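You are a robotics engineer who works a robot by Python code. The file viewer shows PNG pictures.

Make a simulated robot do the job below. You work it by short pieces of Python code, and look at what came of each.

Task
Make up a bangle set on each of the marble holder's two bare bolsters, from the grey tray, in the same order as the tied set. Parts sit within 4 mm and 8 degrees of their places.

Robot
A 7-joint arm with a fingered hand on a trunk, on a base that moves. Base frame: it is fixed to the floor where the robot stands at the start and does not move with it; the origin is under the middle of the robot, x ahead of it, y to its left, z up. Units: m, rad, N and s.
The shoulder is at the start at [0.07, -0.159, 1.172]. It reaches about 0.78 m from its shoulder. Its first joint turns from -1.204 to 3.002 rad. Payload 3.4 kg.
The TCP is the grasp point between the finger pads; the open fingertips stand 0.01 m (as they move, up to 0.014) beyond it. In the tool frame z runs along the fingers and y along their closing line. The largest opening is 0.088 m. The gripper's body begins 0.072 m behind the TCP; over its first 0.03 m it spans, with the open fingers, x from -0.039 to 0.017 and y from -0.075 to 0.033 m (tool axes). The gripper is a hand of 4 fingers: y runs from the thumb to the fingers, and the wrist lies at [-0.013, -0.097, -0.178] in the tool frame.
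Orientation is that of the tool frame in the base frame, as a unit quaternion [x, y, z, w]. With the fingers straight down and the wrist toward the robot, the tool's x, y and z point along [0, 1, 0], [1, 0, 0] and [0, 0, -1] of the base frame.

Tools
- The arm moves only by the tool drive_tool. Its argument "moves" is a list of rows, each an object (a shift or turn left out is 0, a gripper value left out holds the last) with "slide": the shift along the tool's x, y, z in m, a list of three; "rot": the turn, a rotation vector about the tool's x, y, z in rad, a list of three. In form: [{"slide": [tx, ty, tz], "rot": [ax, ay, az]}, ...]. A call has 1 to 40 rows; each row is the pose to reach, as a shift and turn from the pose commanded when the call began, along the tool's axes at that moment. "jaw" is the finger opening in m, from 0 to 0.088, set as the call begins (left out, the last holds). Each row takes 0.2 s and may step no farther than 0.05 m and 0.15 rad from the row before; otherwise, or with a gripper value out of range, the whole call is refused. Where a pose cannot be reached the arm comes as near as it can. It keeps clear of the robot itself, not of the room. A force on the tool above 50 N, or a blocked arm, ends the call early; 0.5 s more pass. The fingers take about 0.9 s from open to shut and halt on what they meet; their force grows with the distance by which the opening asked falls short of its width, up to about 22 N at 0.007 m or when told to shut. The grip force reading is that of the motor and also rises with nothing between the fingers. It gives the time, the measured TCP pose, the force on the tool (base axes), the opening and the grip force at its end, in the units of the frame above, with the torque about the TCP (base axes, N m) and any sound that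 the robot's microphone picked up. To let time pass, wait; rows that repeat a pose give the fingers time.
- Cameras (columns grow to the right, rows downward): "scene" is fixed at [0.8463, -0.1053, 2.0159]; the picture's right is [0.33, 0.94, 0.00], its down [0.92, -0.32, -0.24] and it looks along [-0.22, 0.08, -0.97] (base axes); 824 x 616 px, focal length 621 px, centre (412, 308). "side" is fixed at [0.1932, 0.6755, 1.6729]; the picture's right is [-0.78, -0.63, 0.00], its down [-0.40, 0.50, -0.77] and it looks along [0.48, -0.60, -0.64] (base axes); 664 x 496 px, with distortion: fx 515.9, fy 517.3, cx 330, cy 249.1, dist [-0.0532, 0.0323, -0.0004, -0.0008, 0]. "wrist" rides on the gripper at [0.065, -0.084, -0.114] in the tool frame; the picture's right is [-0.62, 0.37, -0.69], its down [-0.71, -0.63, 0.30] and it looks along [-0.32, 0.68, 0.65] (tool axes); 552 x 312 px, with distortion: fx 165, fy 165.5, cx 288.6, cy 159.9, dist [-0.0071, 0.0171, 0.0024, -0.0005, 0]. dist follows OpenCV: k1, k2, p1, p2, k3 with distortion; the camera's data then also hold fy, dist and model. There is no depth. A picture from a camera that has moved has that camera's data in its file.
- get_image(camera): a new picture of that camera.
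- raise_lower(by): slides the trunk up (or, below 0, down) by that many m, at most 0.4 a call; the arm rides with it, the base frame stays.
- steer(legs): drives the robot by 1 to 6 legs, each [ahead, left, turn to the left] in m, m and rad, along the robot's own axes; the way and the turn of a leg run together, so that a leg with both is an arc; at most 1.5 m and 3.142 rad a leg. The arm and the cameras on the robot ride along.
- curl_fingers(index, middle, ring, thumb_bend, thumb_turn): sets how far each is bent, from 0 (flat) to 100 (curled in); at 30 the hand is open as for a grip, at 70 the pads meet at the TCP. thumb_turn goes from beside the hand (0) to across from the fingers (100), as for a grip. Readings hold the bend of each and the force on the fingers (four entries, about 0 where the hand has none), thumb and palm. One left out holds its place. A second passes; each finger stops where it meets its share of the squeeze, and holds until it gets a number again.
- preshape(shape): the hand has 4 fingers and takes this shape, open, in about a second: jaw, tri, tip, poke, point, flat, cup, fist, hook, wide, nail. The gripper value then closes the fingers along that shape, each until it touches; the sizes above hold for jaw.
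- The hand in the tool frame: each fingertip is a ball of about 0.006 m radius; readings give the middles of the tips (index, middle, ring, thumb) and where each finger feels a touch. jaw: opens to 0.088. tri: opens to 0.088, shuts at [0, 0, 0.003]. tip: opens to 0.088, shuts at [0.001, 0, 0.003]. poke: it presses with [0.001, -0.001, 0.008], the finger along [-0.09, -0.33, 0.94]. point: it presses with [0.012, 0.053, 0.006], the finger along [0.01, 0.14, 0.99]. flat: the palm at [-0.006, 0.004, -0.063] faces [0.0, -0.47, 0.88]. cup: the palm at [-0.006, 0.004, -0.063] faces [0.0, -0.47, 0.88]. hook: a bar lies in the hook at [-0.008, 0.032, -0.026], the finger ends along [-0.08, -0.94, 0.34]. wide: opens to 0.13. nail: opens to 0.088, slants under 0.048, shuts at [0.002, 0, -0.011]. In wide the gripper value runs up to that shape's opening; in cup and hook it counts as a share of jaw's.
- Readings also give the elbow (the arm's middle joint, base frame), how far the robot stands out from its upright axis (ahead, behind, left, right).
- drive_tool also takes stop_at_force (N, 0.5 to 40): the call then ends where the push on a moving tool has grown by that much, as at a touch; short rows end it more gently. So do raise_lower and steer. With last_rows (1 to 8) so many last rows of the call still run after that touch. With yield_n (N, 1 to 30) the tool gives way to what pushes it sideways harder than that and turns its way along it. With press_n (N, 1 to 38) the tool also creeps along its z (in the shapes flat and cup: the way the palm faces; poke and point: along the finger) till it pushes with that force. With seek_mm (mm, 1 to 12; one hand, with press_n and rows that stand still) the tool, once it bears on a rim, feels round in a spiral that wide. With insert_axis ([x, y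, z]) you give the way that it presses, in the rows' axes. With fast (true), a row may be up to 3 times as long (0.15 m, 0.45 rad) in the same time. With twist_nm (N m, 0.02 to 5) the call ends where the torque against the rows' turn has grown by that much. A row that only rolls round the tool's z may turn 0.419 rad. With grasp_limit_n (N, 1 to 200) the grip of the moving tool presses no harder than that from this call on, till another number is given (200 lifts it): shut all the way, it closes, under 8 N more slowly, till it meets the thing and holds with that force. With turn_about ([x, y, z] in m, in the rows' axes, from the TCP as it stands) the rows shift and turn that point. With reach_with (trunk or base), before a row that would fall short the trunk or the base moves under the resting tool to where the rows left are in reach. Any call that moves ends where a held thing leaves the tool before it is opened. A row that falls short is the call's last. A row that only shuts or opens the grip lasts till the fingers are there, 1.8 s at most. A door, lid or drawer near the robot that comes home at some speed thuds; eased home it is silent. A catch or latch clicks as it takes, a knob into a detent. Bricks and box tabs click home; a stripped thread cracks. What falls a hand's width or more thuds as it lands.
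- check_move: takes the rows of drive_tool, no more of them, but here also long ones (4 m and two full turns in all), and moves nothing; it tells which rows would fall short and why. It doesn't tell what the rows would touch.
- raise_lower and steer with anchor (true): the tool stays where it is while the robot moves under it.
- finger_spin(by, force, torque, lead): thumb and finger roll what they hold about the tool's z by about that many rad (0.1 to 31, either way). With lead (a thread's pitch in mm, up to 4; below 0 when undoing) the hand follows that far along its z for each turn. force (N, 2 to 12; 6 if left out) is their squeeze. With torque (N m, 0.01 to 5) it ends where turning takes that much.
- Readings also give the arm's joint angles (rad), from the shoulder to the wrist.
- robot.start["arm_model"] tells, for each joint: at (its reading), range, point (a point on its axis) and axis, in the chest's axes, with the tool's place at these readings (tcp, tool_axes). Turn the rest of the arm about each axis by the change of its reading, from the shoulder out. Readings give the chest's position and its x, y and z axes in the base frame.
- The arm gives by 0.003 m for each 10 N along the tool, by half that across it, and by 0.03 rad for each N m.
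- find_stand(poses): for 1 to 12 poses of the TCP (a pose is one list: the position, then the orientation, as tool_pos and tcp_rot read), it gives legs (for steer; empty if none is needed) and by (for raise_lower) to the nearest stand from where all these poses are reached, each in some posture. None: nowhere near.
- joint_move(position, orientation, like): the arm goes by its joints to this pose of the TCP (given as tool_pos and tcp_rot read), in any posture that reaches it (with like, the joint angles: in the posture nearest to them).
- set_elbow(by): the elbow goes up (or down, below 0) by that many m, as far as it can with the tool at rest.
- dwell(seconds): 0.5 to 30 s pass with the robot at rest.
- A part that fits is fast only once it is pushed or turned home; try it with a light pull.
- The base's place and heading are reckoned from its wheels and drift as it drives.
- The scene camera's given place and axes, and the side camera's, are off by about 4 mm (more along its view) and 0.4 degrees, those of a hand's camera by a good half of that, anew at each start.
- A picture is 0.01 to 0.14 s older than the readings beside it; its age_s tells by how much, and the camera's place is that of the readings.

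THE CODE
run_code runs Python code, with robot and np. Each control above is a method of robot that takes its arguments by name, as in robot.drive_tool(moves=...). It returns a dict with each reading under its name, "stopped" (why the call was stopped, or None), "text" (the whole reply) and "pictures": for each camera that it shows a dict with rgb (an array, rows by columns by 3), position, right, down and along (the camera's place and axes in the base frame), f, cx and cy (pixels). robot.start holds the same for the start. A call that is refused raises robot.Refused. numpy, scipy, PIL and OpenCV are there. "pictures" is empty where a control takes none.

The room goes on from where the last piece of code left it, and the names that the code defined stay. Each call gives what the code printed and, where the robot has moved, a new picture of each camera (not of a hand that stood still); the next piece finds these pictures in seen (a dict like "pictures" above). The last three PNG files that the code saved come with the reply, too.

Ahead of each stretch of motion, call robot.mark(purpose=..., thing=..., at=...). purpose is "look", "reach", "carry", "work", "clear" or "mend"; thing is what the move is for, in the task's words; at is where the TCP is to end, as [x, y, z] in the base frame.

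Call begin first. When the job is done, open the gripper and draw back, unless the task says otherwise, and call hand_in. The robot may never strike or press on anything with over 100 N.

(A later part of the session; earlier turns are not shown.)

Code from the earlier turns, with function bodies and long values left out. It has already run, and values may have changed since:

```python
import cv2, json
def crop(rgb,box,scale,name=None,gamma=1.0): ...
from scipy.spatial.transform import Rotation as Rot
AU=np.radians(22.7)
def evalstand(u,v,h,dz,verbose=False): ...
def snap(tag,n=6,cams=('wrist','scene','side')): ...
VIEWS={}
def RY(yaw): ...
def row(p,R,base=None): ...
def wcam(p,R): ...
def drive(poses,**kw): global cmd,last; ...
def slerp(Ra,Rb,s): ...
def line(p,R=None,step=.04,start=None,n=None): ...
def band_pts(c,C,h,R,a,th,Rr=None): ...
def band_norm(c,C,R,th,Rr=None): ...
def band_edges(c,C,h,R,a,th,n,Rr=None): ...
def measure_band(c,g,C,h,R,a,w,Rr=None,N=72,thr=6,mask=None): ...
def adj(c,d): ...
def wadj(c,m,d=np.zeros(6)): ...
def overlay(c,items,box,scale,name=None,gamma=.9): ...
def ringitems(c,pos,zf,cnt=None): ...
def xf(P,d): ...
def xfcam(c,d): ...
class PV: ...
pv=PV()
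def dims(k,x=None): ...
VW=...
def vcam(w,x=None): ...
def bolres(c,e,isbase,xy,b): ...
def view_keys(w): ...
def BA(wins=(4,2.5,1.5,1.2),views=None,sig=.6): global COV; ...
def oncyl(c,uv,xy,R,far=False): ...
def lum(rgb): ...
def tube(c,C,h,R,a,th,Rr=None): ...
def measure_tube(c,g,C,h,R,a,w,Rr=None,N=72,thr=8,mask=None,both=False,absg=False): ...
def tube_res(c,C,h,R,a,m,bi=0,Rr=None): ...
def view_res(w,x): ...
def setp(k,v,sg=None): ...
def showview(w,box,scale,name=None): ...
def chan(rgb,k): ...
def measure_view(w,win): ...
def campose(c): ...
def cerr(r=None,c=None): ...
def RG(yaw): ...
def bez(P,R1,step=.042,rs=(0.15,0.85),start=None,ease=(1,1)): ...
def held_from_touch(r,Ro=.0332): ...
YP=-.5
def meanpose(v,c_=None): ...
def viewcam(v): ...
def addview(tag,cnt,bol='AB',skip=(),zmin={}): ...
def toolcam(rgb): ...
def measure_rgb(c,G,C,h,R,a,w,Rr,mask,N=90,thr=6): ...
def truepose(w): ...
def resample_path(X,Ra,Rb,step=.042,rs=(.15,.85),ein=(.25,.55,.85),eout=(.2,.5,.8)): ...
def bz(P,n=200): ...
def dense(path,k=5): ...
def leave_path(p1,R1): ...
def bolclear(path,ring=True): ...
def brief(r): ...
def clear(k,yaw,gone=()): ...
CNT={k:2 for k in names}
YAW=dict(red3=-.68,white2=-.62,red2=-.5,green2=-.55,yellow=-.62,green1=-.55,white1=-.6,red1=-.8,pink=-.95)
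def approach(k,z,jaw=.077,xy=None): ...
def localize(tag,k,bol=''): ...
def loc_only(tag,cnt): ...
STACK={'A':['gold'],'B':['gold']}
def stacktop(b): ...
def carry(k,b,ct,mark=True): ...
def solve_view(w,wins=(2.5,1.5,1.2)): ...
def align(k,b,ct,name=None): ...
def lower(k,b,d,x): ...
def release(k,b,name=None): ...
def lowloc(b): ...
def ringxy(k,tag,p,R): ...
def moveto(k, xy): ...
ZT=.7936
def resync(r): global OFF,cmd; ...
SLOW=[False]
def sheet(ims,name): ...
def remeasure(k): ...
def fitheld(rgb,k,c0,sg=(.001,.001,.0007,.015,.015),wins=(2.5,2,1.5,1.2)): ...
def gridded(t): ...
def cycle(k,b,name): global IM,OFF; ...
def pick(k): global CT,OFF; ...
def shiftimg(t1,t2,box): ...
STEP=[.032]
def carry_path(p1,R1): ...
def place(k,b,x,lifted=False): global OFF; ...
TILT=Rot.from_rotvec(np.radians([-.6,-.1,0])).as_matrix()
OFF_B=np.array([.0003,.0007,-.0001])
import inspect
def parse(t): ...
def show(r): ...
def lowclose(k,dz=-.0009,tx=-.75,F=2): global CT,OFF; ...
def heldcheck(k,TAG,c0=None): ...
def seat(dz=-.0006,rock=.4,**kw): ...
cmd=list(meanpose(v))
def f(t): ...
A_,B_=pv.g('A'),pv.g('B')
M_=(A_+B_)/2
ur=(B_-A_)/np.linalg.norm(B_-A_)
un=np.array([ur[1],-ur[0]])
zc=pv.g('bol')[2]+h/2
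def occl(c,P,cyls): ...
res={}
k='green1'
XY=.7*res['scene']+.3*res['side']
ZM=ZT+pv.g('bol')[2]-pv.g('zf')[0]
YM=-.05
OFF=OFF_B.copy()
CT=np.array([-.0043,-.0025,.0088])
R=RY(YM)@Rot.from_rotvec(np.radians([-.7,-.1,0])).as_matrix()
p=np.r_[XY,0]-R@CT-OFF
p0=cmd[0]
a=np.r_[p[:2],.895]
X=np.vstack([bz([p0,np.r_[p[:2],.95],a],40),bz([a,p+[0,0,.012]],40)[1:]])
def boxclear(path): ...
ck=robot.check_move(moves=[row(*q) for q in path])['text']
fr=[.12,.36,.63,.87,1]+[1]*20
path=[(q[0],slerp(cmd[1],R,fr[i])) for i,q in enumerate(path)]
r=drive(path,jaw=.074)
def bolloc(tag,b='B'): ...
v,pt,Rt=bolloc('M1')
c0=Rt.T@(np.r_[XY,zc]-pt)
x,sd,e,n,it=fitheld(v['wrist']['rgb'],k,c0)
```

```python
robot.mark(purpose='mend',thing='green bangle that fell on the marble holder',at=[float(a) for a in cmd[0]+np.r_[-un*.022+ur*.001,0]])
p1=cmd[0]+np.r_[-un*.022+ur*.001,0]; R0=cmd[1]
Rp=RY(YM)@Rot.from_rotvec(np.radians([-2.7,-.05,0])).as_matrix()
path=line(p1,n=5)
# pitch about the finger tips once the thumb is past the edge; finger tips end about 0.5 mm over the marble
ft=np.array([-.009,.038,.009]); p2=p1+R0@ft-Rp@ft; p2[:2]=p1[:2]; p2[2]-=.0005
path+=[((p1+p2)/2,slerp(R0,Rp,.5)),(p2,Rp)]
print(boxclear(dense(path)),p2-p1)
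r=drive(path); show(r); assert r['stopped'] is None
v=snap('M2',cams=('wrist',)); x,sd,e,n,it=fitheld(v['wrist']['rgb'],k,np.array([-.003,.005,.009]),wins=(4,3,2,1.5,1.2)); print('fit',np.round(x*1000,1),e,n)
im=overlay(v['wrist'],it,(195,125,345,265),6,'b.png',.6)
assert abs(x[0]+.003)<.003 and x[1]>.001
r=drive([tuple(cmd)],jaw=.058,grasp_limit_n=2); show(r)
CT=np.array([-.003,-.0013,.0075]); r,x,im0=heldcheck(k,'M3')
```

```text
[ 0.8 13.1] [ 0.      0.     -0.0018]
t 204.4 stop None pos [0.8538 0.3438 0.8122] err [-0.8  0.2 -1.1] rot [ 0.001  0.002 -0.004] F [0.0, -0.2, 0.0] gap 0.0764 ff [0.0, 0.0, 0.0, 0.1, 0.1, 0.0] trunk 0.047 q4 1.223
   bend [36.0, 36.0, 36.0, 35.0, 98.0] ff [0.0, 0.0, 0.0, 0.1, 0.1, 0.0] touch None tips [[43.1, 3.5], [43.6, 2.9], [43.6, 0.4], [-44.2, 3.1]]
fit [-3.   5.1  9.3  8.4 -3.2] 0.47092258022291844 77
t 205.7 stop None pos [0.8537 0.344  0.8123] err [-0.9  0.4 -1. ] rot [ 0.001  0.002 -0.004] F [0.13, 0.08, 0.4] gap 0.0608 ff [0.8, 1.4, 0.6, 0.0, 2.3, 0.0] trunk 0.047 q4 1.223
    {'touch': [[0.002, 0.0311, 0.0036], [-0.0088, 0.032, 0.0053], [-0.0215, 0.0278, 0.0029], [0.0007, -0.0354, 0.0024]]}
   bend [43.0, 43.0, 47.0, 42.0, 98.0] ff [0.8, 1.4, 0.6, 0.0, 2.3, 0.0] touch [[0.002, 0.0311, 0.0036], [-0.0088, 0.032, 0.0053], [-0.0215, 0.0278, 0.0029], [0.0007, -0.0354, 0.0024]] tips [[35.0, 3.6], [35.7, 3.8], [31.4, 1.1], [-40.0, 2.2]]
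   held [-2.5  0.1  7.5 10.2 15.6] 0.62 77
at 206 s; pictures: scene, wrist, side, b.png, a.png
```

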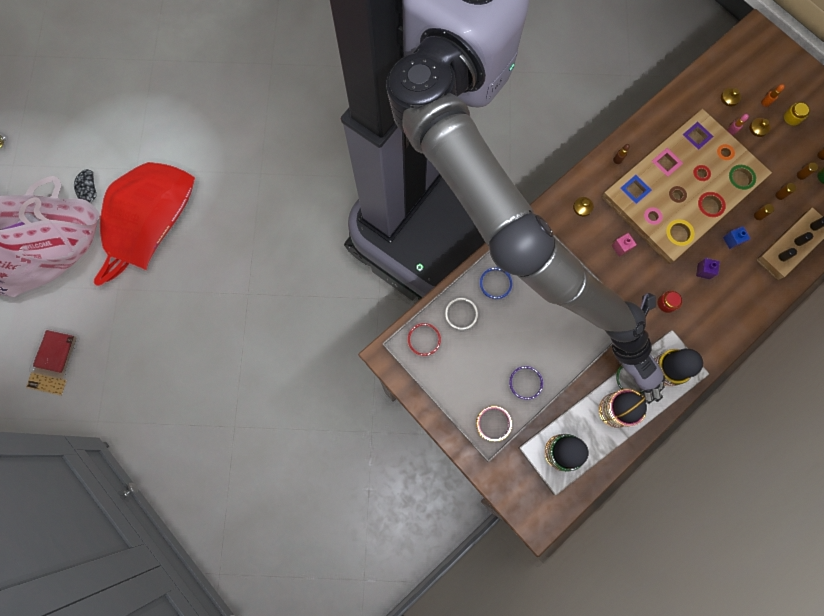

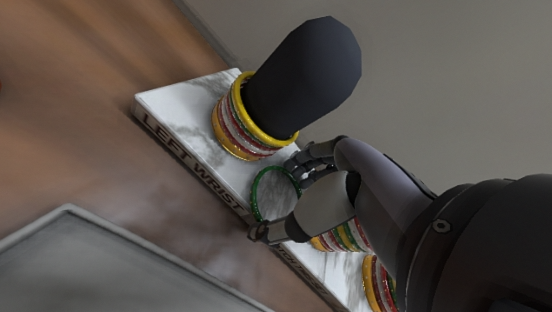

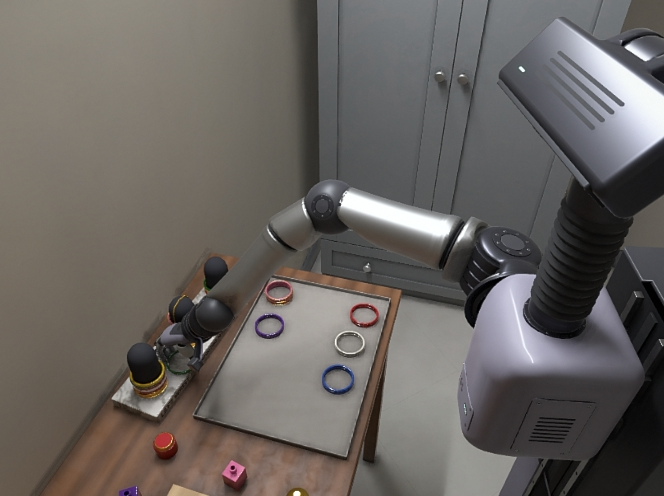

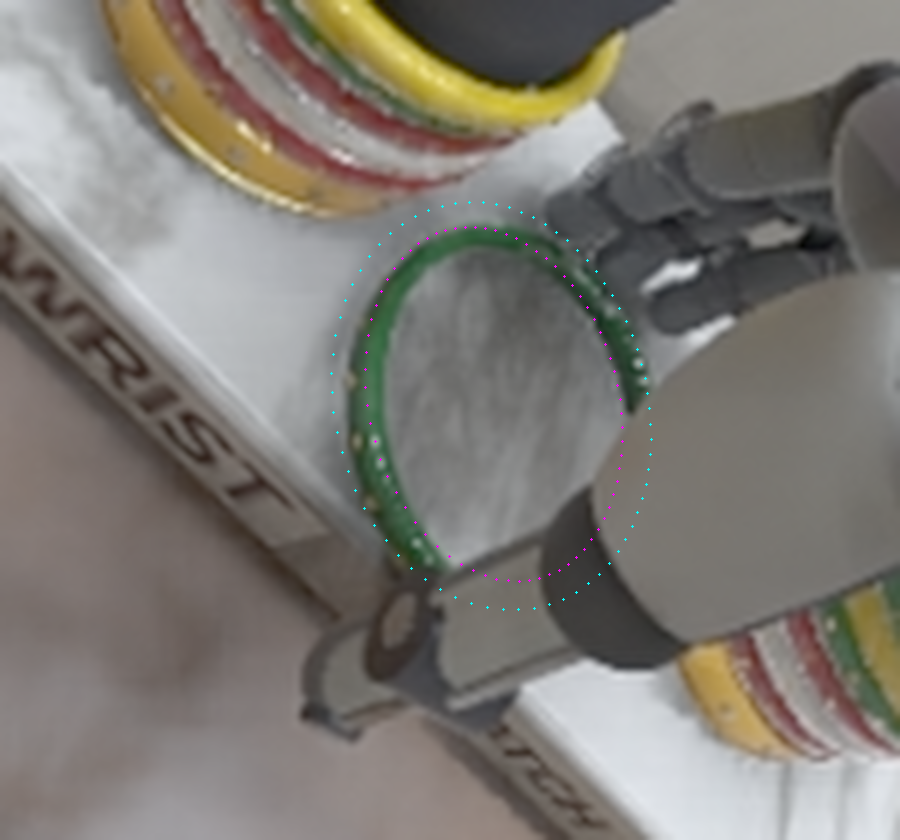

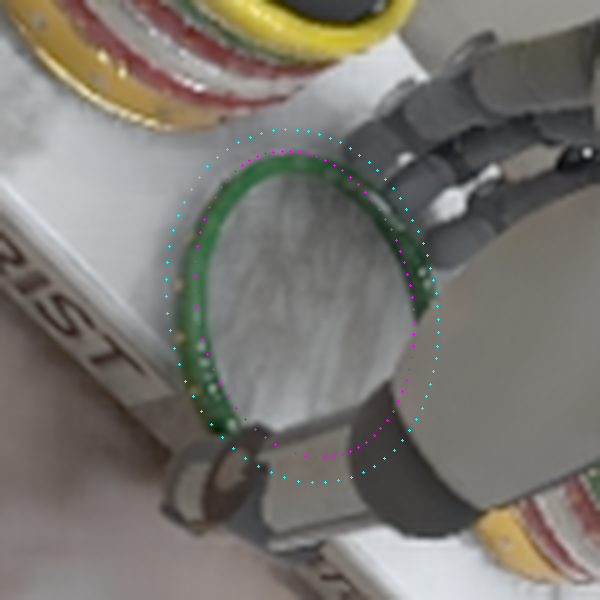

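```python
for c0 in ([-.007,-.002,.0075],[-.006,-.003,.008]):
    x,sd,e,n,it=fitheld(VIEWS['GM3']['wrist']['rgb'],k,np.array(c0),sg=(.002,.0015,.001,.04,.04),wins=(3,2,1.5,1.2)); print(np.round(x*1000,1),np.round(sd*1000,1),e,n)
im0=overlay(VIEWS['GM3']['wrist'],it,(215,135,335,255),5,'a.png',.6)
```

```text
[-6.5 -2.5  8.  42.8 32.8] [ 0.3  0.6  0.8  9.  11.3] 0.18101060506253847 92
[-6.5 -2.5  8.1 42.  33.8] [ 0.3  0.6  0.8  9.  11.3] 0.18579289021337592 92
at 206 s; pictures: a.png
```

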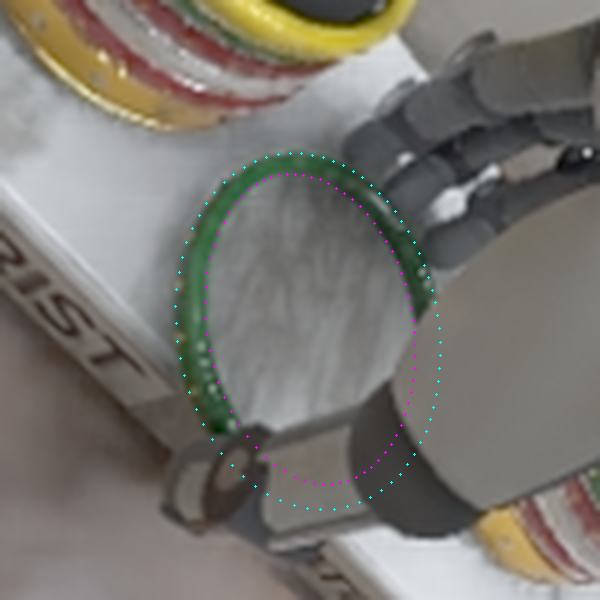

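```python
TILT0=TILT.copy(); YP0=YP
r=seat(dz=-.0017,rock=0,grasp_limit_n=1.7)
ff=r['finger forces']; print(r['touch'])
TILT=Rot.from_rotvec(np.radians([-2.7,-.05,0])).as_matrix()
try:
    v=snap('M4',cams=('wrist',)); x,sd,e,n,it=fitheld(v['wrist']['rgb'],k,np.array([-.0065,-.0025,.0078]),sg=(.0015,.001,.0007,.015,.02),wins=(3,2,1.5,1.2)); print('held',np.round(x*1000,1),e,n)
    im0=overlay(v['wrist'],it,(215,135,335,255),5,'a.png',.6)
    Fz=r.get('mean force',r['contact_force'])[2]
    assert ff[0]>.3 and ff[1]>.3 and ff[4]>1.2 and Fz>1.5 and e<.3
    CT=x[:3].copy(); hov=np.r_[B_,.9255]-Rp@CT-OFF; p0=cmd[0]
    pre=[(p0+[0,0,z],Rp) for z in (.0025,.0055,.011)]; q=pre[-1][0]; a=np.r_[q[:2],.89]
    X=np.vstack([bz([q,a],30),bz([a,np.r_[q[:2],.95],hov+[0,0,.035],hov])[1:]])
    path=pre+resample_path(X,Rp,Rp,step=.042,ein=(.35,.7),eout=(.25,.6))
    print(len(path),bolclear(dense(path)),bolclear(dense(path)[25:]),boxclear(dense(path)),[np.round(q[0],3).tolist() for q in path])
    ck=robot.check_move(moves=[row(*q) for q in path])['text']; assert 'every row is in reach' in ck,ck
    assert bolclear(dense(path))>.002
    robot.mark(purpose='carry',thing='green bangle to the left-wrist bolster',at=[float(hov[0]),float(hov[1]),.8627])
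    r=drive(path); show(r); assert r['stopped'] is None
    CNT[k]=0
    d,x,im1=align(k,'B',CT); assert np.abs(d).max()<.0045
    r=lower(k,'B',d*.7,x); show(r); assert r['stopped'] is None
    im2=release(k,'B')
    sheet([cv2.resize(i,None,fx=.6,fy=.6,interpolation=cv2.INTER_AREA) for i in (im0,im1,im2)],'a.png')
finally:
    TILT=TILT0
```

```text
t 206.5 stop None pos [0.854  0.3441 0.8118] err [-0.6  0.5  0.2] rot [-0.    -0.    -0.004] F [-0.4, 0.5, 1.7] gap 0.0633 ff [0.9, 4.0, 0.2, 0.1, 2.3, 0.1] trunk 0.047 q4 1.22
    {'touch': [[0.004, 0.0335, 0.0047], [-0.0085, 0.0341, 0.0077], None, [-0.0001, -0.0353, 0.0029]]}
   bend [43.0, 43.0, 47.0, 40.0, 99.0] ff [0.9, 4.0, 0.2, 0.1, 2.3, 0.1] touch [[0.004, 0.0335, 0.0047], [-0.0085, 0.0341, 0.0077], None, [-0.0001, -0.0353, 0.0029]] tips [[35.0, 3.6], [35.7, 3.8], [30.6, -0.7], [-40.4, 3.2]]
[[0.004, 0.0335, 0.0047], [-0.0085, 0.0341, 0.0077], None, [-0.0001, -0.0353, 0.0029]]
held [-6.7 -2.7  7.8 -0.7  8.7] 0.19306723984210805 95
10 0.004 0.0041 [ 1.7 13.1] [[0.855, 0.344, 0.814], [0.855, 0.344, 0.817], [0.855, 0.344, 0.823], [0.855, 0.344, 0.836], [0.855, 0.344, 0.863], [0.855, 0.344, 0.901], [0.856, 0.361, 0.934], [0.859, 0.394, 0.951], [0.861, 0.414, 0.943], [0.861, 0.417, 0.934]]
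t 209.1 stop None pos [0.8601 0.4171 0.9322] err [-0.7  0.5 -1.3] rot [-0.001  0.003 -0.001] F [-0.3, 0.4, 0.3] gap 0.0637 ff [0.8, 1.1, 0.1, 0.0, 1.9, 0.0] trunk 0.047 q4 1.133
    {'touch': [[0.0023, 0.0308, 0.0032], [-0.0091, 0.0321, 0.0033], None, [0.0003, -0.034, 0.0036]]}
   bend [43.0, 42.0, 48.0, 39.0, 99.0] ff [0.8, 1.1, 0.1, 0.0, 1.9, 0.0] touch [[0.0023, 0.0308, 0.0032], [-0.0091, 0.0321, 0.0033], None, [0.0003, -0.034, 0.0036]] tips [[35.5, 3.1], [35.7, 3.8], [30.6, -0.7], [-39.1, 2.5]]
align B bolster pts 22 0.22 held [-6.9 -2.3  7.7  7.  26.5] 0.28 89 tool-cmd [-0.9  0.  -1.6] need [0.8 0.7]
t 211.7 stop None pos [0.8605 0.4163 0.862 ] err [-0.8 -0.7 -0.8] rot [-0.002 -0.003 -0.001] F [0.4, 0.6, 0.6] gap 0.0616 ff [0.7, 1.0, 0.2, 0.1, 1.9, 0.0] trunk 0.047 q4 1.019
    {'touch': [[0.0021, 0.0313, 0.0031], [-0.0094, 0.0312, 0.0045], None, [-0.0007, -0.0339, 0.0025]]}
   bend [43.0, 43.0, 48.0, 42.0, 99.0] ff [0.7, 1.0, 0.2, 0.1, 1.9, 0.0] touch [[0.0021, 0.0313, 0.0031], [-0.0094, 0.0312, 0.0045], None, [-0.0007, -0.0339, 0.0025]] tips [[35.5, 3.1], [35.7, 3.8], [31.1, 1.2], [-39.5, 2.1]]
t 212.9 stop None pos [0.8604 0.4164 0.8623] err [-0.9 -0.6 -0.5] rot [-0.002 -0.006 -0.001] F [0.11, 0.15, 0.07] gap 0.0755 ff [0.0, 0.1, 0.0, 0.0, 0.1, 0.1] trunk 0.047 q4 1.019
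at 213 s; pictures: scene, wrist, side, a.png
```

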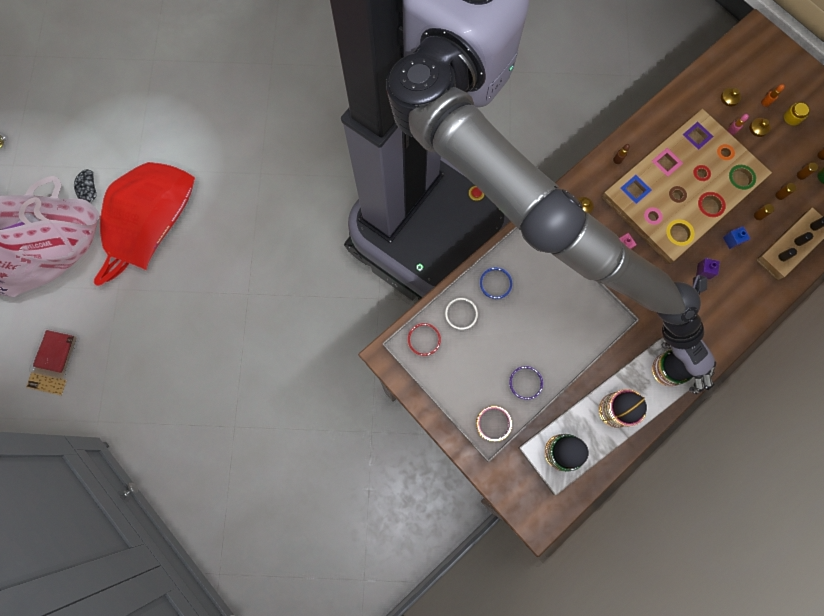

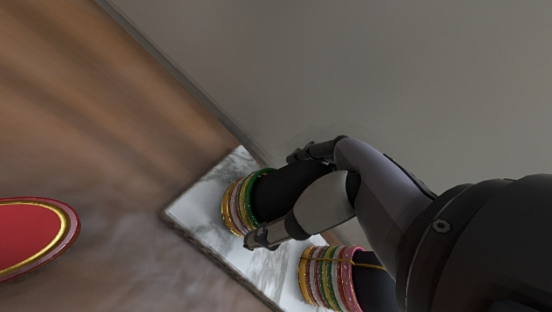

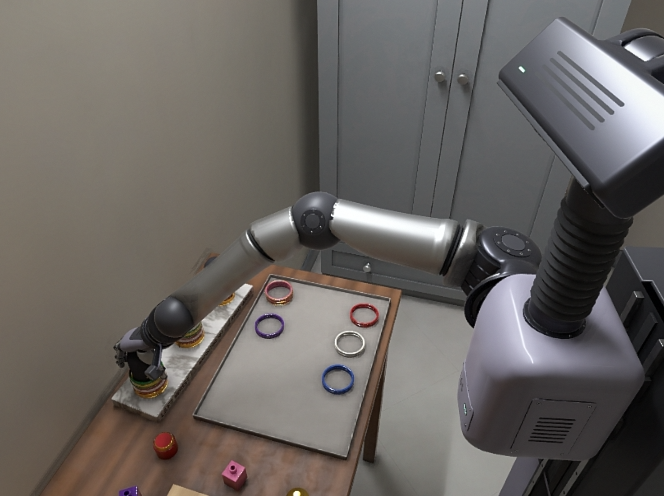

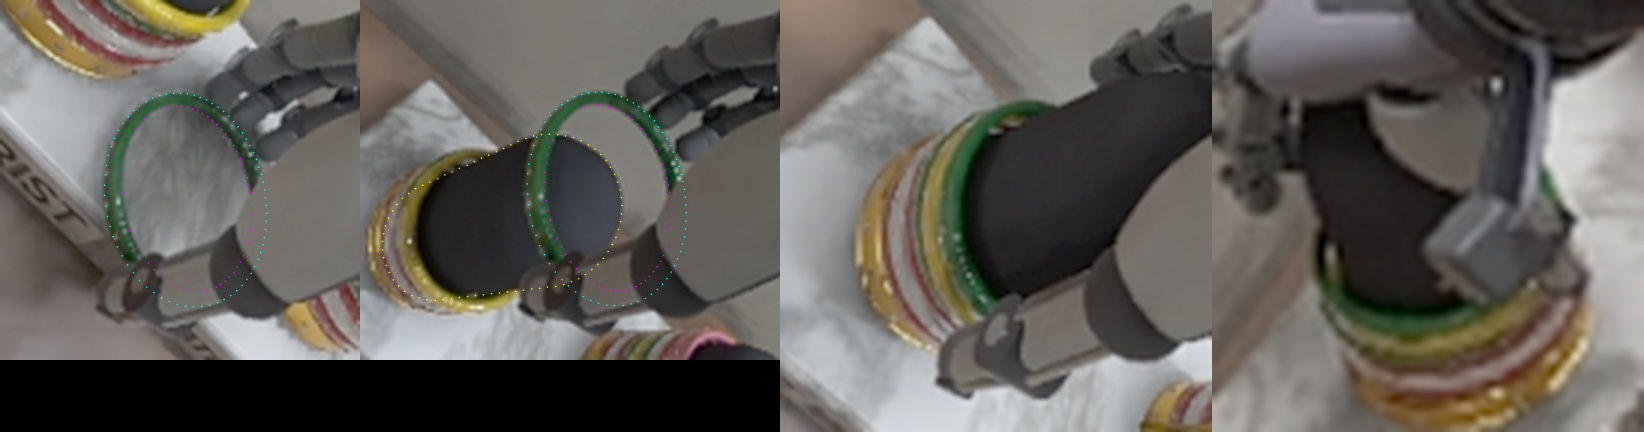

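```python
print(STACK,YP,np.degrees(Rot.from_matrix(TILT).as_rotvec()))
OFF_P=np.array([.0003,-.0003,.001])
cycle('white1','A','a.png')
```

```text
{'A': ['gold', 'red3', 'white2', 'red2', 'green2', 'yellow', 'green1'], 'B': ['gold', 'red3', 'white2', 'red2', 'green2', 'yellow', 'green1']} -0.5 [-0.6 -0.1  0. ]
== white1 2 -> A
Traceback (most recent call last):
  File "code96", line 3, in <module>
    cycle('white1','A','a.png')
    ~~~~~^^^^^^^^^^^^^^^^^^^^^^
  File "code62", line 5, in cycle
    OFF=OFF_P; n_=CNT[k]; r,x,im0=pick(k); IM=[im0]
                                  ~~~~^^^
  File "code68", line 10, in pick
    r=approach(k,z+(.0012 if n_==1 else 0),jaw=JAW.get(k,.075 if low else .076)); assert r['stopped'] is None
  File "code39", line 10, in approach
    ck=robot.check_move(moves=[row(*q) for q in path])['text']; assert 'every row is in reach' in ck,ck
                                                                       ^^^^^^^^^^^^^^^^^^^^^^^^^^^^^
AssertionError: would fall short: row 13, 14 (row 13: joint 4 at its end (1 is at the shoulder); short by 0.026 m and 0.0 rad; another posture of the arm reaches the last pose; with reach_with the robot looks for a place from which the rows are in reach)
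fingertips at the last pose, as now bent (base frame): [[0.662, 0.068, 0.793], [0.659, 0.054, 0.793], [0.656, 0.041, 0.795], [0.573, 0.081, 0.793]]
at 213 s; pictures: scene, wrist, side
```

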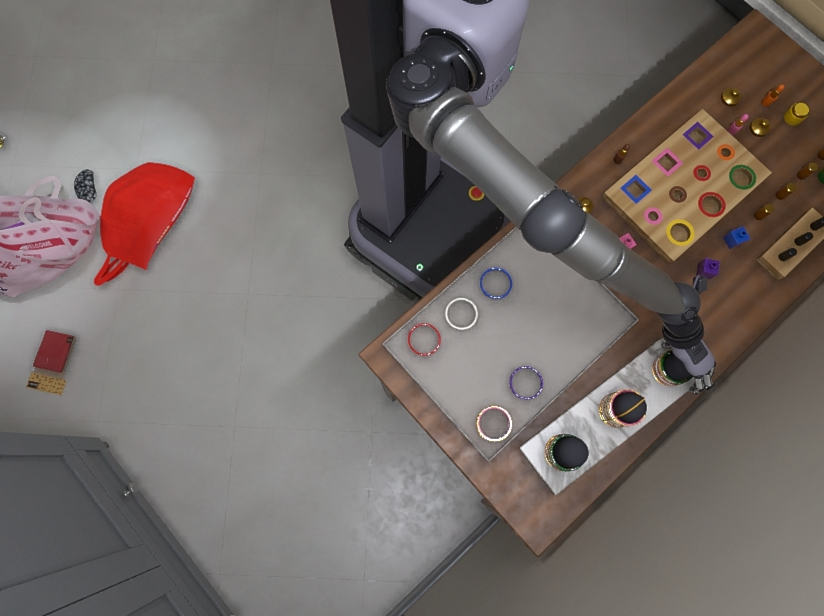

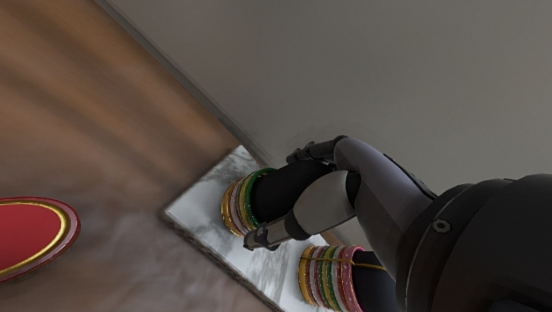

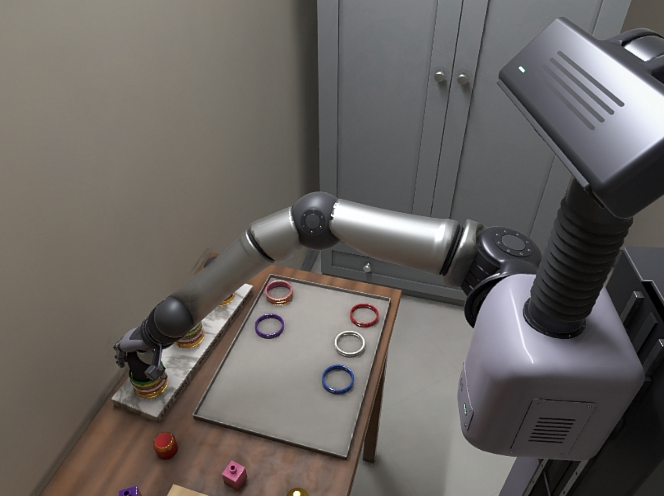

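```python
ZN=[.94,.95]
def leave_path(p1,R1):
    """off a bolster: straight up, then one arc down to p1"""
    p0=cmd[0]; a=np.r_[p0[:2],.912]; d=np.r_[p1[:2]-p0[:2],0]; d/=np.linalg.norm(d)
    X=np.vstack([bz([p0,a],40),bz([a,a+[0,0,.05],a+d*.07+[0,0,.065],np.r_[p1[:2],ZN[0]],p1])[1:]])
    return resample_path(X,cmd[1],R1,rs=(.25,.8))
def carry_path(p1,R1):
    p0=cmd[0]; d=np.r_[p1[:2]-p0[:2],0]; L=np.linalg.norm(d); d/=L
    pre=[(p0+[0,0,z],cmd[1]) for z in ((.0022,.0045,.009) if SLOW[0] else (.004,))]; p0=pre[-1][0]; a=p0+[0,0,.012]
    X=np.vstack([bz([p0,a],10),bz([a,np.r_[p0[:2],ZN[1]],p1-d*.07+[0,0,.05],p1+[0,0,.03],p1])[1:]])
    return pre+resample_path(X,cmd[1],R1,step=STEP[0],ein=(.3,.55,.8))
for kk in ('white1','red1'):
  for zn in (.88,.86,.84):
    ZN[0]=zn; R=RG(YAW[kk]); p=np.r_[pv.g(kk),.7966]-R@np.array([-.003,-.0013,0])
    path=leave_path(p+[0,0,.02],R); path=path[:-1]+[(p+[0,0,.017],R),(p+[0,0,.006],R),(p+[0,0,.001],R),(p,R)]
    print(kk,zn,bolclear(dense(path),False),robot.check_move(moves=[row(*q) for q in path])['text'].split('\n')[0][:200],[np.round(q[0],3).tolist() for q in path[-8:-3]])
print(robot.start['arm_model'] if len(str(robot.start['arm_model']))<1500 else str(robot.start['arm_model'])[:1500])
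```

```text
white1 0.88 0.0036 every row is in reach [[0.662, 0.134, 0.876], [0.642, 0.105, 0.858], [0.627, 0.084, 0.84], [0.619, 0.073, 0.824], [0.618, 0.072, 0.814]]
white1 0.86 0.0036 every row is in reach [[0.665, 0.138, 0.87], [0.644, 0.109, 0.853], [0.628, 0.086, 0.837], [0.62, 0.074, 0.824], [0.618, 0.072, 0.814]]
white1 0.84 0.0036 every row is in reach [[0.667, 0.141, 0.863], [0.647, 0.112, 0.847], [0.631, 0.089, 0.833], [0.621, 0.076, 0.823], [0.618, 0.072, 0.814]]
red1 0.88 0.0036 every row is in reach [[0.68, 0.056, 0.873], [0.663, 0.022, 0.856], [0.65, -0.003, 0.839], [0.644, -0.015, 0.824], [0.643, -0.017, 0.814]]
red1 0.86 0.0036 every row is in reach [[0.682, 0.06, 0.867], [0.665, 0.026, 0.851], [0.652, 0.0, 0.836], [0.644, -0.014, 0.824], [0.643, -0.017, 0.814]]
red1 0.84 0.0036 every row is in reach [[0.684, 0.064, 0.86], [0.666, 0.03, 0.845], [0.653, 0.003, 0.832], [0.645, -0.013, 0.822], [0.643, -0.017, 0.814]]
{'at': [2.63091, 1.29975, 1.22609, 1.46817, 1.6722, 1.63747, -2.98888], 'range': [[-1.15192, 2.96706], [-0.40143, 2.56563], [-2.56563, 2.56563], [0.03491, 2.51327], [-2.86234, 2.86234], [-2.00713, 2.00713], [-3.00197, 3.00197]], 'point': [[0.0698, -0.09, 0.0005], [0.0698, -0.1567, 0.0006], [0.0808, -0.2375, 0.0203], [0.1275, -0.4188, 0.0843], [0.1989, -0.4326, 0.1496], [0.3475, -0.4021, 0.2781], [0.3806, -0.4022, 0.2342]], 'axis': [[0.0, -1.0, 0.0018], [0.8725, -0.0009, -0.4887], [0.1308, -0.9631, 0.2354], [-0.662, 0.0918, 0.7438], [0.7475, 0.1532, 0.6464], [-0.1214, 0.9882, -0.0939], [0.6019, -0.002, -0.7986]], 'slides': [False, False, False, False, False, False, False], 'tcp': [0.4444, -0.39, 0.1002], 'tool_axes': [[0.0001, 1.0, -0.0024], [1.0, -0.0001, 0.0001], [0.0001, -0.0024, -1.0]]}
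at 213 s; pictures: scene, wrist, side
```

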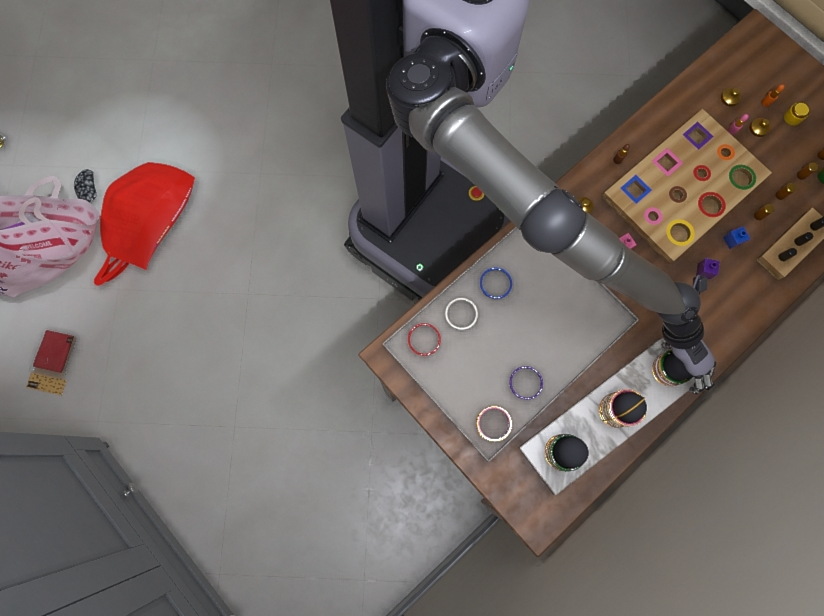

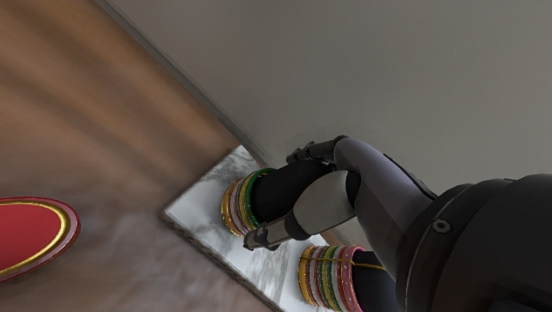

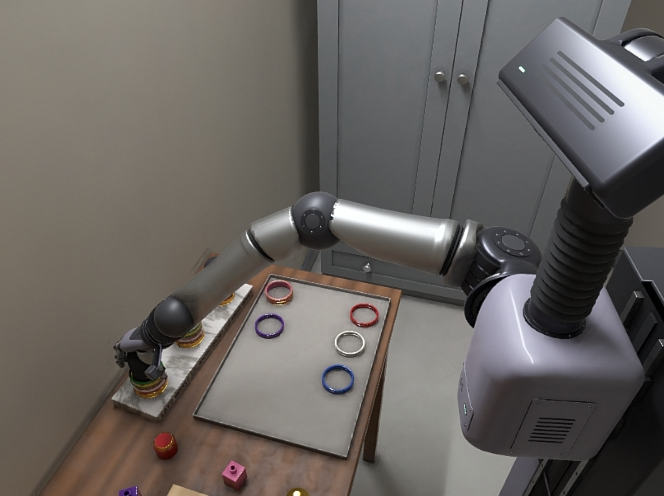

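```python
ZN[:]=[.86,.87]
cycle('white1','A','a.png')
```

```text
== white1 2 -> A
t 218.0 stop None pos [0.6166 0.0722 0.7951] err [-1.4 -0.1 -1.5] rot [-0.004 -0.006  0.001] F [0.1, -0.1, -0.2] gap 0.0744 ff [0.1, 0.0, 0.1, 0.0, 0.1, 0.1] trunk 0.047 q4 2.398
loc Pwhite12_93 n 200 res 0.16 tool [0.6176 0.0723 0.7958] tool-cmd [-0.4  0.  -0.8] ring in tool [-3.2 -0.6  6. ] sd [0.1 0.2 0.2]
ring white1 [0.6166 0.0695] shift [0.1 0.2] 37 0.05
   correction [ 0.8 -0.1  1.8] tilt [4.8 1.3 0. ]
t 219.1 stop None pos [0.6179 0.0722 0.7964] err [-0.7 -0.  -2. ] rot [-0.004 -0.006  0.001] F [0.29, 0.21, -0.3] gap 0.0647 ff [1.8, 1.2, 0.3, 0.1, 3.3, 0.0] trunk 0.047 q4 2.4
    {'touch': [[0.0049, 0.0333, 0.0042], [-0.0103, 0.0335, 0.0026], [-0.0209, 0.0285, 0.0007], [0.0006, -0.0317, 0.0026]]}
   held [-3.4 -2.2  8.3  0.9 10.8] 0.38 80 tips [[0.0055, 0.0387, 0.0033], [-0.0095, 0.0399, 0.0031], [-0.0229, 0.0331, 0.0003], [0.0003, -0.0369, 0.0031]] 3.3
t 223.1 stop None pos [0.9378 0.1543 0.9329] err [-1.   0.2 -0.9] rot [-0.001 -0.004 -0.002] F [-0.7, 0.1, 0.1] gap 0.0633 ff [1.9, 1.1, 0.3, 0.0, 3.2, 0.0] trunk 0.047 q4 1.236
    {'touch': [[0.0056, 0.0337, 0.003], [-0.0091, 0.0342, 0.0034], None, [0.0012, -0.0318, 0.0026]]}
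align A bolster pts 21 0.21 held [ -5.1  -1.4   8.   14.7 -13.9] 0.54 67 tool-cmd [-1.1  1.4 -1. ] need [1.  1.1]
t 225.0 stop None pos [0.938  0.1552 0.8645] err [-1.5  0.3  1.7] rot [ 0.001 -0.002 -0.002] F [-0.3, 0.3, -0.3] gap 0.0633 ff [1.5, 0.9, 0.2, 0.0, 3.6, 0.0] trunk 0.047 q4 1.129
    {'touch': [[0.0053, 0.033, 0.0024], [-0.0089, 0.0338, 0.0029], None, [0.0011, -0.0337, 0.0024]]}
t 226.1 stop None pos [0.9385 0.1554 0.8641] err [-1.   0.5  1.3] rot [-0.001 -0.004 -0.002] F [-0.32, 0.09, 0.16] gap 0.0762 ff [0.0, 0.0, 0.1, 0.0, 0.1, 0.0] trunk 0.047 q4 1.129
   remeasure scene white1 shift [1.7 1. ] 160 0.1
at 226 s; pictures: scene, wrist, side, a.png
```

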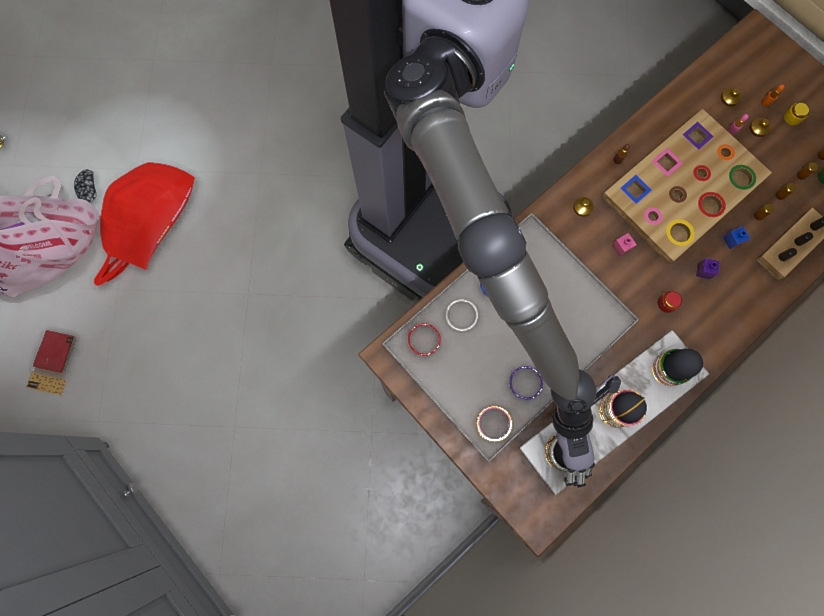

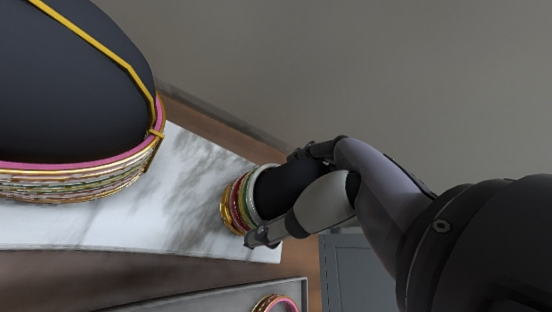

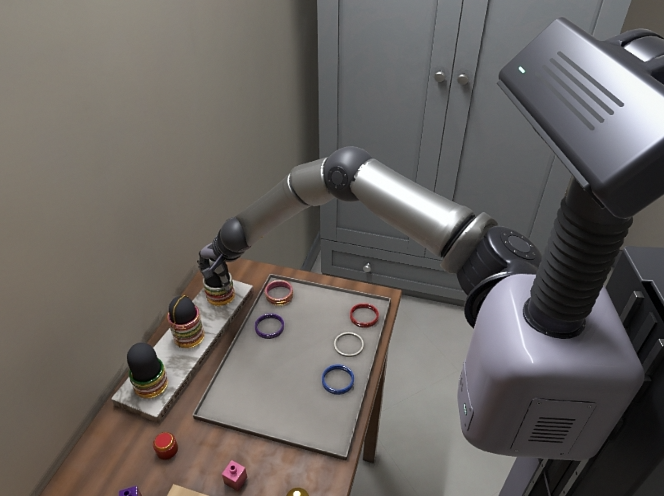

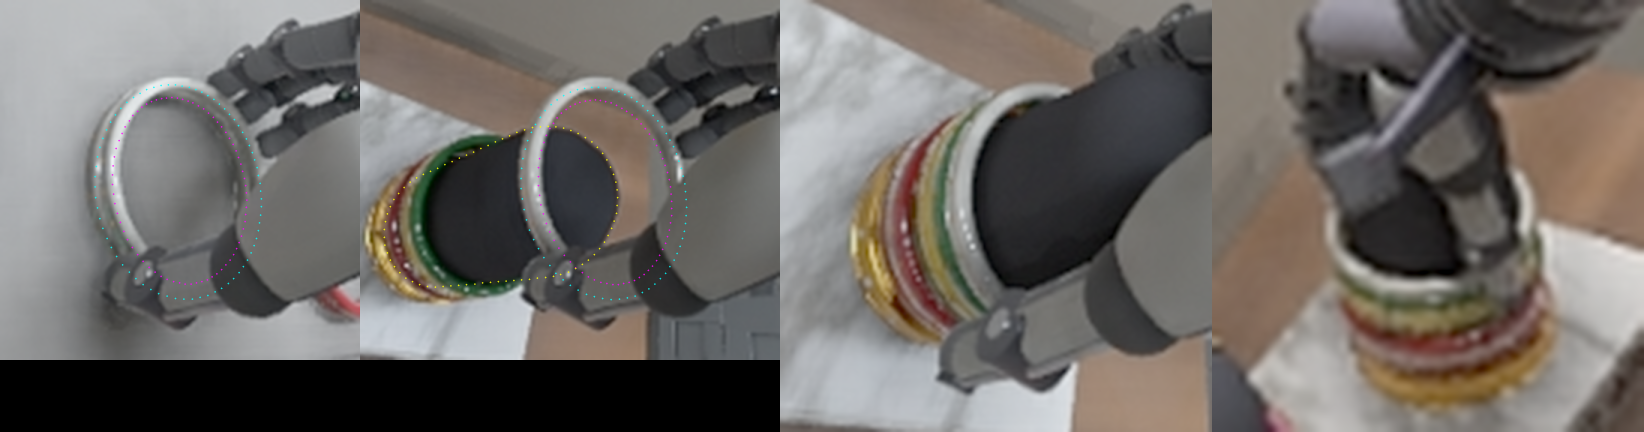

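```python
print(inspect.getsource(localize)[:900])
xy,n=remeasure('white1'); moveto('white1',xy)
OFF_P=np.array([-.0004,0,-.0003])
r,x,im0=lowclose('white1',dz=-.0012)
```

```text
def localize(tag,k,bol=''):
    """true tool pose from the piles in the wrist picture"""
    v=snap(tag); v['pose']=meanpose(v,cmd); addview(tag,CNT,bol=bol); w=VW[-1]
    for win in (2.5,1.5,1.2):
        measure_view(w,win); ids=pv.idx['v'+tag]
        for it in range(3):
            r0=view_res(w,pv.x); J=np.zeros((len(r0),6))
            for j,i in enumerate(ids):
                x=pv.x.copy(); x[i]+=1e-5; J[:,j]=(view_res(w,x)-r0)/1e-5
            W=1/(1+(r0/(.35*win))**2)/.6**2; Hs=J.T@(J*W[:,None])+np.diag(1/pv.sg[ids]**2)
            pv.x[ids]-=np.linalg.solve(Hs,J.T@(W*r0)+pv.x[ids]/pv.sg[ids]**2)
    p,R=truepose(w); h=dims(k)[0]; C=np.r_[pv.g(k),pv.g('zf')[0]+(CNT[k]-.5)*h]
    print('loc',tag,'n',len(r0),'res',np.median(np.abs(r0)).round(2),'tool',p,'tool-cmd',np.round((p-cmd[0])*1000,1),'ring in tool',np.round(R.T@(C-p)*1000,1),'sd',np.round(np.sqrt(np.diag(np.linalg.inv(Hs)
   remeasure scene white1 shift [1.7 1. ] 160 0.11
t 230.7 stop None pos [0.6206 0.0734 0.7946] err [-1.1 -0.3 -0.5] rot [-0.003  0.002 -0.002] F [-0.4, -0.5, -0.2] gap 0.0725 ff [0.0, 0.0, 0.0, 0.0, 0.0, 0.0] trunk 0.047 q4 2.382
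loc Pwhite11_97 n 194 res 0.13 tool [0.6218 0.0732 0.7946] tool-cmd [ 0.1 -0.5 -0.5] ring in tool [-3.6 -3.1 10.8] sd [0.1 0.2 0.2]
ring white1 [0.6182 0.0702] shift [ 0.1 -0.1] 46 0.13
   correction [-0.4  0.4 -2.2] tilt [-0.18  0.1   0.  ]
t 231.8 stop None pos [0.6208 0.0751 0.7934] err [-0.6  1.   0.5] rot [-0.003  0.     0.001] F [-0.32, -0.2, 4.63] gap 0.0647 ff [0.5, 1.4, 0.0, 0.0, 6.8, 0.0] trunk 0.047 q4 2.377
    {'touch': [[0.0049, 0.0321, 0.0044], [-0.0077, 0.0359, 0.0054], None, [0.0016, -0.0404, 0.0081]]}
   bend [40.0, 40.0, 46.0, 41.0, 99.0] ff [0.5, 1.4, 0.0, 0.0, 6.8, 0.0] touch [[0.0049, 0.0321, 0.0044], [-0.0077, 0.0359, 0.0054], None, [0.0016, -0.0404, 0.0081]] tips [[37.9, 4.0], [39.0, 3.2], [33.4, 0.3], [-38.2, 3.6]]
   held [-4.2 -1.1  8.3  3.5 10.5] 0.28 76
at 232 s; pictures: scene, wrist, side, a.png
```

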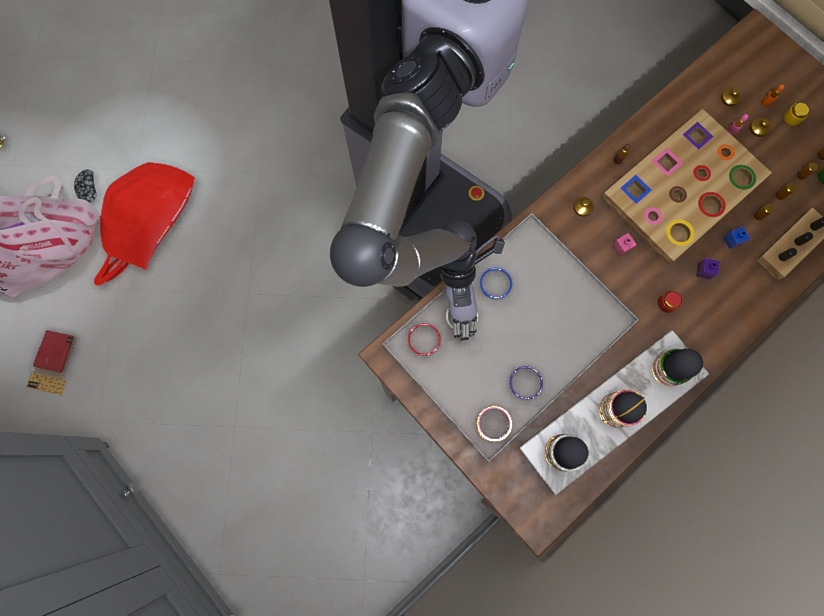

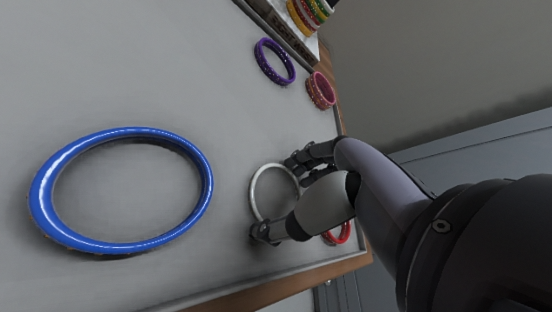

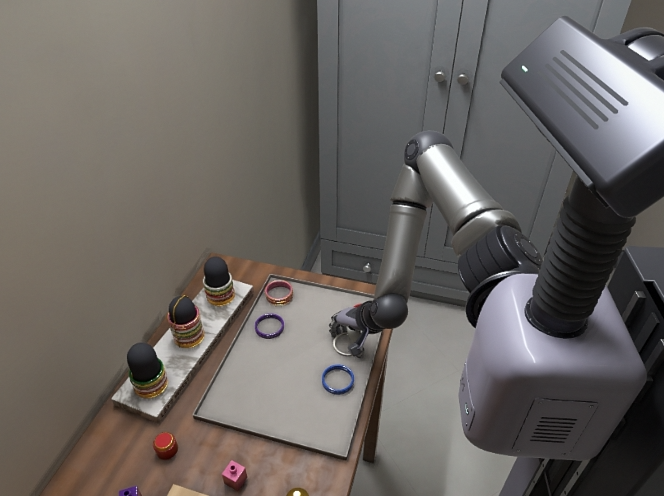

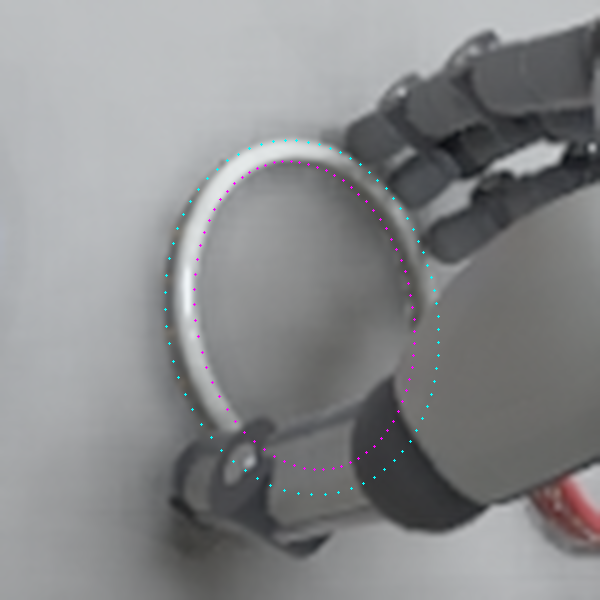

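```python
def hop(k,x,rock=.4,dz=0,F=1.7):
    global OFF
    OFF=np.array([0,-.0002,.0003]); R0=cmd[1]@Rot.from_rotvec(np.radians([rock,0,0])).as_matrix(); R1=RG(YAW['white1'])
    ct=.6*x[:3]+.4*CT; p1=np.r_[pv.g('purple'),0]-R1@ct-OFF; p1[2]=.8048-OFF[2]
    p0=cmd[0]+[0,0,dz]; pre=[(p0,R0)]*(2 if dz else 1)+[(p0+[0,0,z],R0) for z in (.0025,.006)]; q=pre[-1][0]
    X=bz([q,np.r_[q[:2],.822],np.r_[p1[:2],.826],p1+[0,0,.009]],60)
    path=pre+resample_path(X,R0,R1,step=.045,ein=(.3,.7),eout=(.3,.7))+[(p1+[0,0,.002],R1),(p1,R1)]
    ck=robot.check_move(moves=[row(*q) for q in path])['text']; assert 'every row is in reach' in ck,ck
    print([np.round(q[0],3).tolist() for q in path])
    robot.mark(purpose='carry',thing=k.rstrip('123')+' bangle, to the purple pile for a deeper grip',at=[float(a) for a in p1+OFF])
    r=drive(path,grasp_limit_n=F); show(r); assert r['stopped'] is None
    CNT[k]=0; return r
def regrip(k):
    global CT
    tag='Q'+k; v=snap(tag); v['pose']=meanpose(v,cmd); addview(tag,CNT,bol='AB',skip=('purple',),zmin={b:stacktop(b)+.006 for b in 'AB'}); w=VW.pop()
    r0=solve_view(w); p,R=truepose(w); print('   tool',p,'tool-cmd',np.round((p-cmd[0])*1000,1),len(r0),'purple in tool',np.round(R.T@(np.r_[pv.g('purple'),.7958]-p)*1000,1))
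    x,sd,e,n,it=fitheld(v['wrist']['rgb'],k,CT); print('   held',np.round(x*1000,1),round(e,2),n); im=overlay(v['wrist'],it,(215,135,335,255),5,'b.png',.6)
    return p,R,x,im
k='white1'
r=hop(k,x); pt,Rt,x,im=regrip(k)
```

```text
[[0.621, 0.074, 0.793], [0.621, 0.074, 0.795], [0.621, 0.074, 0.799], [0.629, 0.077, 0.807], [0.652, 0.087, 0.814], [0.688, 0.101, 0.818], [0.723, 0.116, 0.82], [0.758, 0.13, 0.82], [0.783, 0.14, 0.818], [0.792, 0.144, 0.814], [0.792, 0.144, 0.806], [0.792, 0.144, 0.804]]
t 234.6 stop None pos [0.7926 0.1424 0.8055] err [ 0.1 -1.6  1. ] rot [-0.001  0.     0.001] F [-0.1, -0.3, 2.0] gap 0.0627 ff [0.7, 1.3, 0.2, 0.0, 2.1, 0.1] trunk 0.047 q4 1.801
    {'touch': [[0.0054, 0.0347, 0.0039], [-0.0101, 0.0343, 0.004], None, [-0.0001, -0.0314, 0.0035]]}
   bend [40.0, 40.0, 46.0, 43.0, 99.0] ff [0.7, 1.3, 0.2, 0.0, 2.1, 0.1] touch [[0.0054, 0.0347, 0.0039], [-0.0101, 0.0343, 0.004], None, [-0.0001, -0.0314, 0.0035]] tips [[39.5, 4.8], [39.0, 3.2], [33.4, 0.3], [-36.9, 3.1]]
   tool [0.7926 0.144  0.8052] tool-cmd [0.1 0.  0.7] 41 purple in tool [-4.3 -1.7  9.4]
   held [-4.1 -0.9  8.1  2.5 16.3] 0.29 85
at 235 s; pictures: scene, wrist, side, b.png
```

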